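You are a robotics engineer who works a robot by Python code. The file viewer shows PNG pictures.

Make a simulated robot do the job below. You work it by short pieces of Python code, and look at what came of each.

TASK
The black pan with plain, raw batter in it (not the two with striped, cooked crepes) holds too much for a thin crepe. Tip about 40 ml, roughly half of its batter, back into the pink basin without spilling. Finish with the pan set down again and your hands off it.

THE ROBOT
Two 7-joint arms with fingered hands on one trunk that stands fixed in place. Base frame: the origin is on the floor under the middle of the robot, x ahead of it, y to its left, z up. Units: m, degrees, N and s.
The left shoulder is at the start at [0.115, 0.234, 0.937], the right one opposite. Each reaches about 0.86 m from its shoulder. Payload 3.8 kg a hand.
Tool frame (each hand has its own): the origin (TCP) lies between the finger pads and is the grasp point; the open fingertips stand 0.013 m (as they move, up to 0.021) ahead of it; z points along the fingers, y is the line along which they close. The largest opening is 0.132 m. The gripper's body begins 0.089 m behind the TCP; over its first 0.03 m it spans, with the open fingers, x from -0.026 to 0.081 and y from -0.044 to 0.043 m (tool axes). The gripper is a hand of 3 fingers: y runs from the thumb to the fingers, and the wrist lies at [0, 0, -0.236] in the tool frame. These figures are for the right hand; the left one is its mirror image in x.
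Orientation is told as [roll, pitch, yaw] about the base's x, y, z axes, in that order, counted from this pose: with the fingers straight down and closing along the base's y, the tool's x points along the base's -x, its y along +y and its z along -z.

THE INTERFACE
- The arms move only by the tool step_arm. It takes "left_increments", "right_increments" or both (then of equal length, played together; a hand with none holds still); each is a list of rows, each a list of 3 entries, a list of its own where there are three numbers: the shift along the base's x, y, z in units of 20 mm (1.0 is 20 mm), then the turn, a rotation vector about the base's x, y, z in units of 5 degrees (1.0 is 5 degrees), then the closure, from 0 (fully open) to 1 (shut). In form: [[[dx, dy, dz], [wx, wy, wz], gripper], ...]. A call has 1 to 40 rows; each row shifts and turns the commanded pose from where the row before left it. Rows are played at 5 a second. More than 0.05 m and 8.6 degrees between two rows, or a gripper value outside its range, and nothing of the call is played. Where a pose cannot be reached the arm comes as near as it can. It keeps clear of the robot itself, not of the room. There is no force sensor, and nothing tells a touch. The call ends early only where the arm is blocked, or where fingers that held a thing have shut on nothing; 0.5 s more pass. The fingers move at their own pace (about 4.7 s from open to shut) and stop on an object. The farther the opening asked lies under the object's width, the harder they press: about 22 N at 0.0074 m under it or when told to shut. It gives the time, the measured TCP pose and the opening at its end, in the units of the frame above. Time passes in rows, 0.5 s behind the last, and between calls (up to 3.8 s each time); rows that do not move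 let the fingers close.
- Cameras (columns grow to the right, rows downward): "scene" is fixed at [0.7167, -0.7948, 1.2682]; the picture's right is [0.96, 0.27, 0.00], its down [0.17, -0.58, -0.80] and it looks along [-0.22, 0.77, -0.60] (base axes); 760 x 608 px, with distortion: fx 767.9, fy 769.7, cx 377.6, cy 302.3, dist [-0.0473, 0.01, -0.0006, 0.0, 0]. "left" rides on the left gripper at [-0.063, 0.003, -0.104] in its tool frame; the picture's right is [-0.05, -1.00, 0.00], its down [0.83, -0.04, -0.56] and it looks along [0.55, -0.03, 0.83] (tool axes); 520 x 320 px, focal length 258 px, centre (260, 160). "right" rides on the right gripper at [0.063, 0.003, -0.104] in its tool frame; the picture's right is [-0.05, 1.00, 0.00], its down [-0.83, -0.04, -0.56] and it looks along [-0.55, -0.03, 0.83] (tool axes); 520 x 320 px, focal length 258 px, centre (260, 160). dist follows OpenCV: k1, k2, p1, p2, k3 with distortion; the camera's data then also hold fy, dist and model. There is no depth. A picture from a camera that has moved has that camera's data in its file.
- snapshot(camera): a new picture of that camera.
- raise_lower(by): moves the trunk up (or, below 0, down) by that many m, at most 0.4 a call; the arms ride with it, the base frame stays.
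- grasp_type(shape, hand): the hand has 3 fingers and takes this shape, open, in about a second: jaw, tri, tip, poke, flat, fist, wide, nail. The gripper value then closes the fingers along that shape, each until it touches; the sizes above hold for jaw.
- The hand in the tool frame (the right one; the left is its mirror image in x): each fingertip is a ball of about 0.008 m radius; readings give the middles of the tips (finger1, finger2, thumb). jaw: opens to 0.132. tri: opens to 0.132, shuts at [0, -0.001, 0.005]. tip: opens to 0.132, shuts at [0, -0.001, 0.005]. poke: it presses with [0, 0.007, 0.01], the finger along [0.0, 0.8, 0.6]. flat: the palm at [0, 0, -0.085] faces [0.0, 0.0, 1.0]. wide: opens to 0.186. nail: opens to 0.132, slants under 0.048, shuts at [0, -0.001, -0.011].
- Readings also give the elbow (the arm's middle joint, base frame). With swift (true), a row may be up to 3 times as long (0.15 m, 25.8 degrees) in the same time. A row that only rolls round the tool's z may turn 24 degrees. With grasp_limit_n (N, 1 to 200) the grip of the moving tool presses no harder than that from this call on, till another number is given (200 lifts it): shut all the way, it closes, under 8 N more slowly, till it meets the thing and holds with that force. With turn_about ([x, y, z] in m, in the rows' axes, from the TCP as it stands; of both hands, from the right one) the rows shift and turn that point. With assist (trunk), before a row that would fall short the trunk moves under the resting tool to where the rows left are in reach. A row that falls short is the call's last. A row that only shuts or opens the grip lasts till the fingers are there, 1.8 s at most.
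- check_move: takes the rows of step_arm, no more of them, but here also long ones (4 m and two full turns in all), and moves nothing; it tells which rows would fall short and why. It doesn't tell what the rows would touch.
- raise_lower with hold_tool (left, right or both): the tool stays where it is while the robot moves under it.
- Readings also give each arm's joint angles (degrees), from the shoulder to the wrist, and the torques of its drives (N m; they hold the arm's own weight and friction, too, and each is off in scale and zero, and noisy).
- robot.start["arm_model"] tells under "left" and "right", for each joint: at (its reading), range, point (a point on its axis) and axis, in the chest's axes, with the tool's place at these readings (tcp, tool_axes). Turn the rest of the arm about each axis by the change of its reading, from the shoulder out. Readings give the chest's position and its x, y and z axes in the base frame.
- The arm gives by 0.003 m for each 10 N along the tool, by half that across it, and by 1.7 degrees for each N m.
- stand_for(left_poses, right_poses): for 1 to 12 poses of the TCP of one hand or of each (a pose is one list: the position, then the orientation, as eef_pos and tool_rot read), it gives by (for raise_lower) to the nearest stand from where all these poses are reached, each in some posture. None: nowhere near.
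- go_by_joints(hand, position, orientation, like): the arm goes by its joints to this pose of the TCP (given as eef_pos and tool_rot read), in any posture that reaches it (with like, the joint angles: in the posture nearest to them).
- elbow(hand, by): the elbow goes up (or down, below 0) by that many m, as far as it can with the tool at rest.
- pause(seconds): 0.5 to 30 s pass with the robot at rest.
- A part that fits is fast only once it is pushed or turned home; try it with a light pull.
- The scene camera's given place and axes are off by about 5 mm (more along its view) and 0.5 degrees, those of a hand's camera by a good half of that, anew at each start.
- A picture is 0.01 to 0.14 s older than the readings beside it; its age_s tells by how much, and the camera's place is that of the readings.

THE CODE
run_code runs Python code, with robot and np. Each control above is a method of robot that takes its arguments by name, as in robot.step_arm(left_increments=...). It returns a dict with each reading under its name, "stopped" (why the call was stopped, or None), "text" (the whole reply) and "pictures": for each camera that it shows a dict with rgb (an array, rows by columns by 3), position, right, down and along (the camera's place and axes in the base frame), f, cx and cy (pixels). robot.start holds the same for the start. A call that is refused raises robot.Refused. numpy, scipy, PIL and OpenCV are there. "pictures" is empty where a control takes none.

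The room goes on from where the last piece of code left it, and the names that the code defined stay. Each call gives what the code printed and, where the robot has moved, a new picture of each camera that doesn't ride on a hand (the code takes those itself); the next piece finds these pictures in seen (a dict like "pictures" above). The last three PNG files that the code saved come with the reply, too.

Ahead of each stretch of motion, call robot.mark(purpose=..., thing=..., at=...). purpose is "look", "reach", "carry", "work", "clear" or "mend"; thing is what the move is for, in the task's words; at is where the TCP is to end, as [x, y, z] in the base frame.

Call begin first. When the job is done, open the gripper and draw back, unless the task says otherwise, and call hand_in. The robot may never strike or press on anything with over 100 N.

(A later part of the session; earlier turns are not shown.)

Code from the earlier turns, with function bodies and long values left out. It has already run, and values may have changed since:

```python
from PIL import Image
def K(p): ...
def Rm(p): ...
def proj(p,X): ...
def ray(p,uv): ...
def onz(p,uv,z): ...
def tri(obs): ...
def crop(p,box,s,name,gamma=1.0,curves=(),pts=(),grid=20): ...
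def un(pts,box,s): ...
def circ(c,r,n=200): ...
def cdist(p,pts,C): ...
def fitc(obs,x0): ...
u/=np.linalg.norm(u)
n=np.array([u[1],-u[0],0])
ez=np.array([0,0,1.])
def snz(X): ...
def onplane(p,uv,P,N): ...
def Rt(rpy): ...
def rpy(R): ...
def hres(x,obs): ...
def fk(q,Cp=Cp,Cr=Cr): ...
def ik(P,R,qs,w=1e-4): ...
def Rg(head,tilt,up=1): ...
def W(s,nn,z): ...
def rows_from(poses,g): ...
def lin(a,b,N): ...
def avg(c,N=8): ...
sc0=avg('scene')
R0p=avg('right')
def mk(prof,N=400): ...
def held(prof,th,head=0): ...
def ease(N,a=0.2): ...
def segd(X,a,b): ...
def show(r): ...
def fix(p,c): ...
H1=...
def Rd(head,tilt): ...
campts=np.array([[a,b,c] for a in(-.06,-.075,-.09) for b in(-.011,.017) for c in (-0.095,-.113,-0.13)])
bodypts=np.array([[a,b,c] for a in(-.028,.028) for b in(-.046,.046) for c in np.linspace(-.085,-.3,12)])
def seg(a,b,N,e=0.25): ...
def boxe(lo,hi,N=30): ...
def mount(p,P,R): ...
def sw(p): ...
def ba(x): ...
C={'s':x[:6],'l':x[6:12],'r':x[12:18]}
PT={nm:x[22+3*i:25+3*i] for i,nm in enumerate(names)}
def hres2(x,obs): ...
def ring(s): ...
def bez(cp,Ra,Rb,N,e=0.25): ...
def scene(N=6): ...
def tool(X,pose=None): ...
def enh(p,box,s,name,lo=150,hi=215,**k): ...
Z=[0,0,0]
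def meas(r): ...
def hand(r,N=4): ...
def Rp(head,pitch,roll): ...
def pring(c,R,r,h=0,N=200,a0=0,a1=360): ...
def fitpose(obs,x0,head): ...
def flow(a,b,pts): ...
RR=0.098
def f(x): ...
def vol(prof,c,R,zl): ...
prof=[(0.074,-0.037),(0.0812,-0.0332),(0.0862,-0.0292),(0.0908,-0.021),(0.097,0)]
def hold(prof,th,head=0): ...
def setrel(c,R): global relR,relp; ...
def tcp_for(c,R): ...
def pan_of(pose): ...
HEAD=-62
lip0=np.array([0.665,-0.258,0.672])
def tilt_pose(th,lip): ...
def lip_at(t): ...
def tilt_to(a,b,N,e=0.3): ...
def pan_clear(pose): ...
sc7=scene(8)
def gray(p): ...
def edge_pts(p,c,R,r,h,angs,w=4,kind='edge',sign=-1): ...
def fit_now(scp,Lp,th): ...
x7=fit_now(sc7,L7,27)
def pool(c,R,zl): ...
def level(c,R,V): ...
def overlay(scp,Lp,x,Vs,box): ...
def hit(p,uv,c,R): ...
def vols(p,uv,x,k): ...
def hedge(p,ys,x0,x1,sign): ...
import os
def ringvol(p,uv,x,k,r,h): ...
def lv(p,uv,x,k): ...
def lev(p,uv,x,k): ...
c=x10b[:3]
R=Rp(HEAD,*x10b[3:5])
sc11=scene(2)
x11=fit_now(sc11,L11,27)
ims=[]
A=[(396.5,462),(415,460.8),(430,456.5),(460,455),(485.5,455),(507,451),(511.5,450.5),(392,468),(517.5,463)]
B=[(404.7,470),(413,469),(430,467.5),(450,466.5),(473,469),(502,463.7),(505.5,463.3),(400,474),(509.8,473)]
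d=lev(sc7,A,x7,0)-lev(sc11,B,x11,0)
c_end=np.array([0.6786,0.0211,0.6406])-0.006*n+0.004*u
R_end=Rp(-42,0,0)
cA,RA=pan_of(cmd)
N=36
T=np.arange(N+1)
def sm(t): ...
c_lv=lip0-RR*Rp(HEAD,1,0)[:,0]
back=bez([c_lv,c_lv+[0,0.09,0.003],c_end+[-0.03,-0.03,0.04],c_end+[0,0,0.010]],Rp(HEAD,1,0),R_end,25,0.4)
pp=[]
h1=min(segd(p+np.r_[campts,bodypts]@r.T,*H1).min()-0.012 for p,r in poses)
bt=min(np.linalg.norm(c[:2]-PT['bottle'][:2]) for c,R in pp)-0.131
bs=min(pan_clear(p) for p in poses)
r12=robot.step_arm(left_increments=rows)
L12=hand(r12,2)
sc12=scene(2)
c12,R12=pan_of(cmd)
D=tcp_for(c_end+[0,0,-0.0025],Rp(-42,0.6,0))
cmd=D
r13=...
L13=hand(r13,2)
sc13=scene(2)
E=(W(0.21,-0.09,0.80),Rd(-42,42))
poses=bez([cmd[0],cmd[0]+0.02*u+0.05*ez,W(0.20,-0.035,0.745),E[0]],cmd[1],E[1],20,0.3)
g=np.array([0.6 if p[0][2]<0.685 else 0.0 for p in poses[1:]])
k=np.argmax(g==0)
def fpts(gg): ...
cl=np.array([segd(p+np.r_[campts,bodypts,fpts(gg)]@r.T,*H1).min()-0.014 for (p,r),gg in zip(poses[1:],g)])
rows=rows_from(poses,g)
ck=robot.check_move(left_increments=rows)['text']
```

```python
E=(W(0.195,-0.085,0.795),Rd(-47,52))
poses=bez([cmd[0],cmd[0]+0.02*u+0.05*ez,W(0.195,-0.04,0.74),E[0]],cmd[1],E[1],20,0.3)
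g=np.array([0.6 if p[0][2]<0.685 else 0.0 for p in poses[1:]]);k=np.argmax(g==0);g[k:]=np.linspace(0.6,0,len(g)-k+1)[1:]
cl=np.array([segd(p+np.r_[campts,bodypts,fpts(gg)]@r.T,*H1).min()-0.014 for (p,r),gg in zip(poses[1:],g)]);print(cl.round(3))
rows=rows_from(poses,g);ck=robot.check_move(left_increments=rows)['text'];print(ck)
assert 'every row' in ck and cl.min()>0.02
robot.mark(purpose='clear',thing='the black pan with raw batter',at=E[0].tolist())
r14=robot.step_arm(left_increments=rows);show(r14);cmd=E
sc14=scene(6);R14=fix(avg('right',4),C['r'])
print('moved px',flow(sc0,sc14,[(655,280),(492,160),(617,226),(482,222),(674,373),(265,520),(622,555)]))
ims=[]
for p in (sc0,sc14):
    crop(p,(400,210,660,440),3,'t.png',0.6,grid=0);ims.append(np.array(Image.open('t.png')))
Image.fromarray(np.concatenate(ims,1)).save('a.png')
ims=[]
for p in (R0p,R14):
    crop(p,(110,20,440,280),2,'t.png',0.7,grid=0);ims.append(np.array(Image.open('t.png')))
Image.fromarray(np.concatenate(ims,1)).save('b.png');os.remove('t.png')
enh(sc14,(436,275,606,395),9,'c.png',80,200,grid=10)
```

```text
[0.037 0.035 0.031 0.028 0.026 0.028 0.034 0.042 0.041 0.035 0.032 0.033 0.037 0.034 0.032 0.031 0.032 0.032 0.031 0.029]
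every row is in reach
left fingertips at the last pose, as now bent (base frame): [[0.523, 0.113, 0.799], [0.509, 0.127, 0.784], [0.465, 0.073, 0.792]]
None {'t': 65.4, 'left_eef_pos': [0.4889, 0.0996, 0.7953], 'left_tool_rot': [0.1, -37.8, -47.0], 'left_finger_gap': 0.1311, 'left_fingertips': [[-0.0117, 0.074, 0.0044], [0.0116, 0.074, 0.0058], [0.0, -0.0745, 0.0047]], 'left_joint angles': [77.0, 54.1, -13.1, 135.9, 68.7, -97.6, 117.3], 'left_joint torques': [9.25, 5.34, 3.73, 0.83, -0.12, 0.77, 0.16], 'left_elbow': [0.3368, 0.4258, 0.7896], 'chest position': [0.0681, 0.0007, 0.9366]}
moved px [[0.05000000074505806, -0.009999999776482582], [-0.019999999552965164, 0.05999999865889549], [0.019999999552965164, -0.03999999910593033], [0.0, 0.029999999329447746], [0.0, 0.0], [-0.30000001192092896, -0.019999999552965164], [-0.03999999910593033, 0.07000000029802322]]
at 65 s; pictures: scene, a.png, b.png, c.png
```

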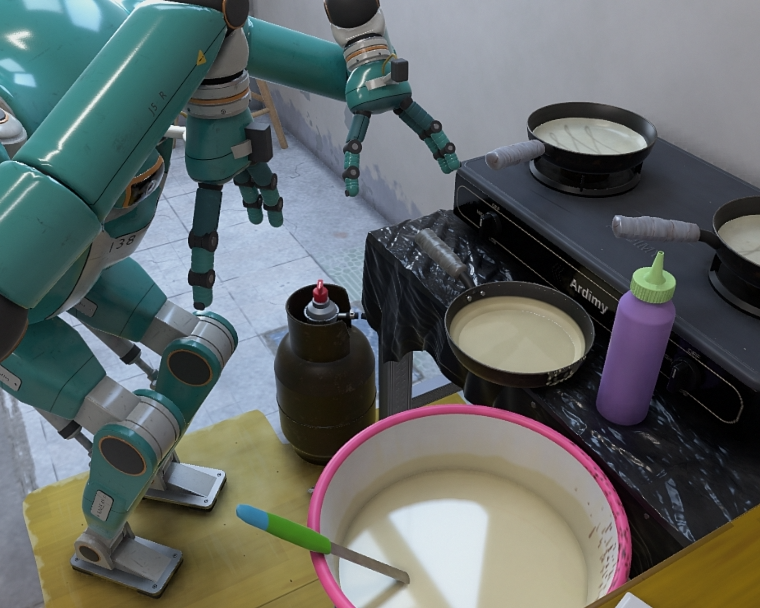

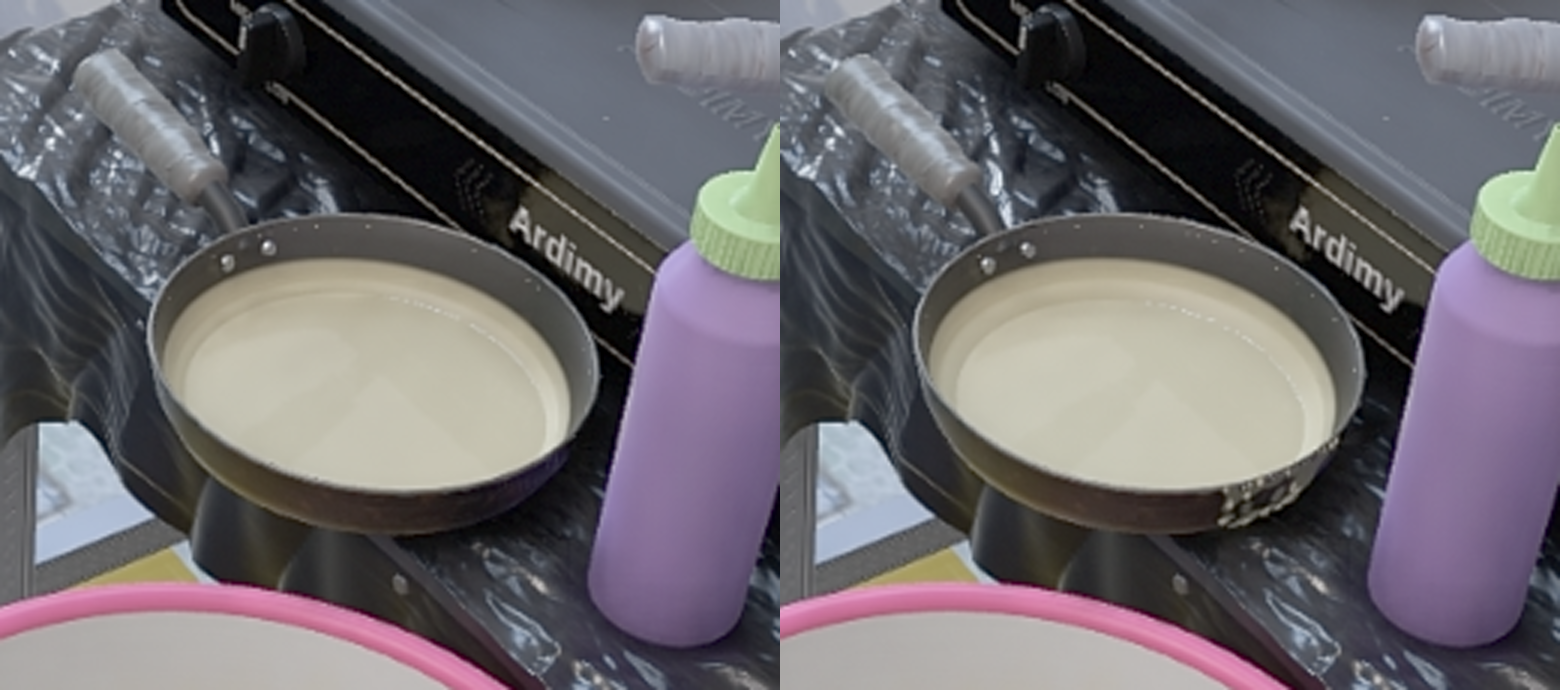

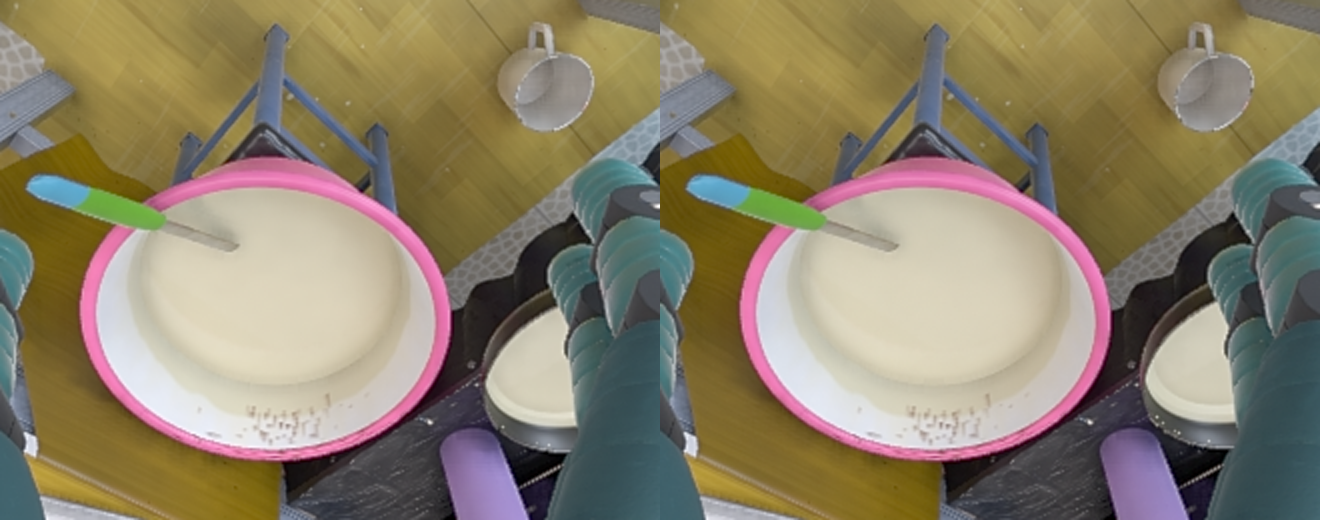

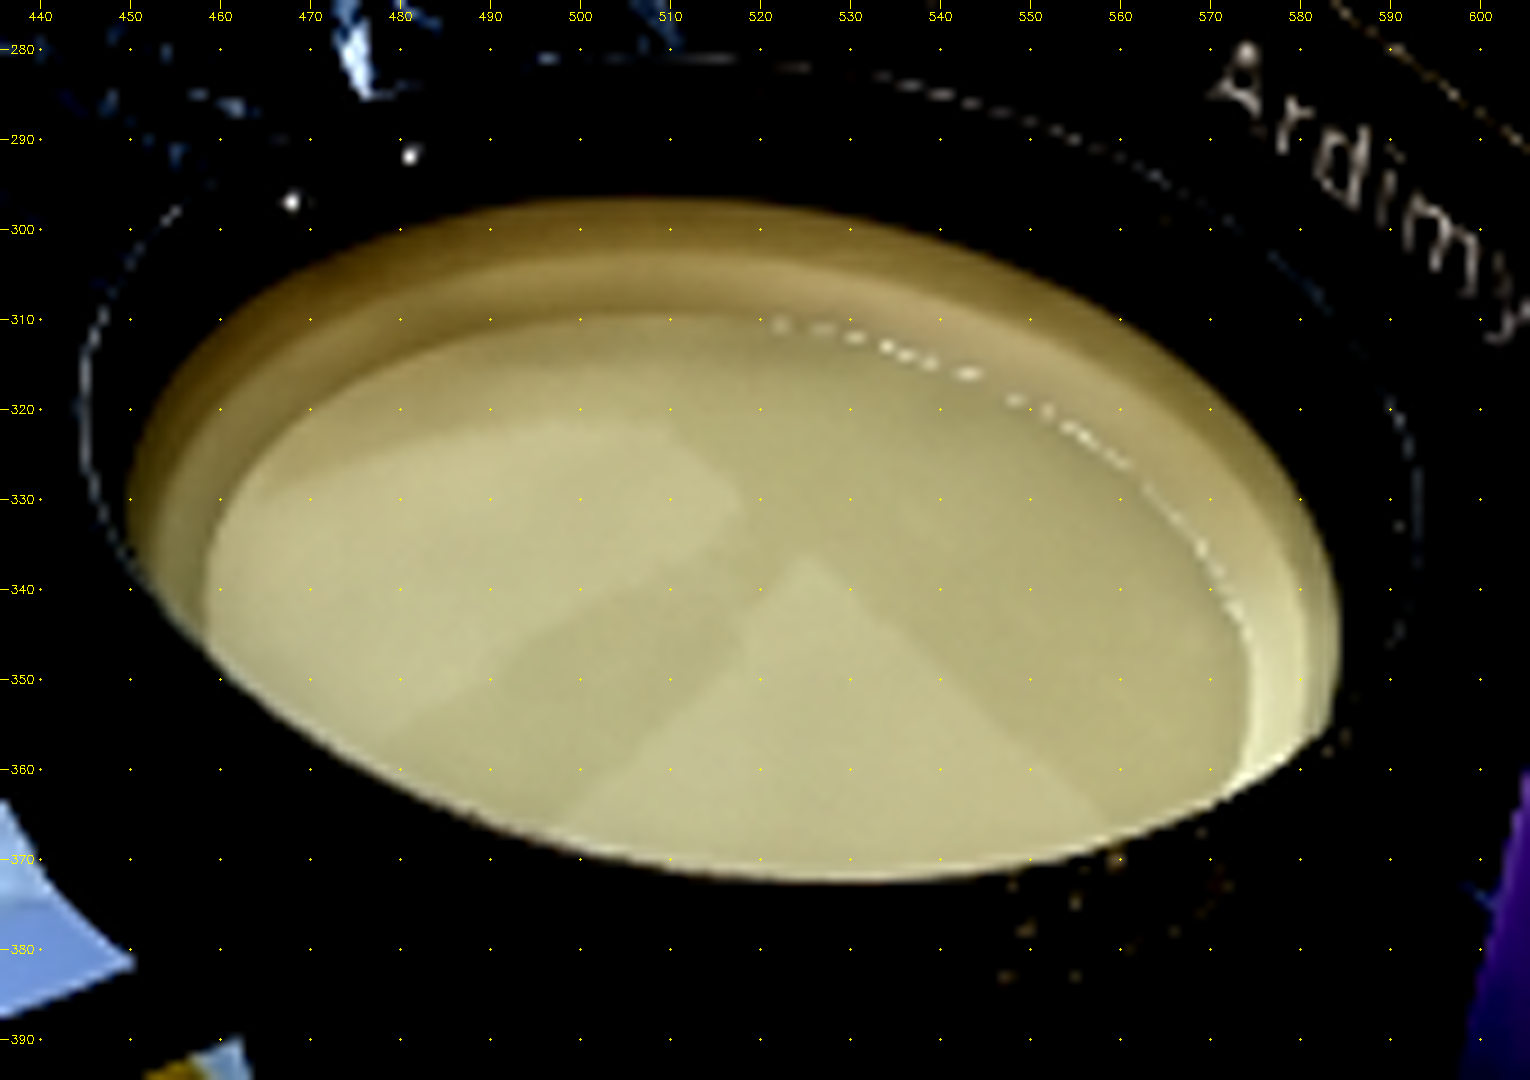

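Request:
hand_in()

```text
Handed in.
```

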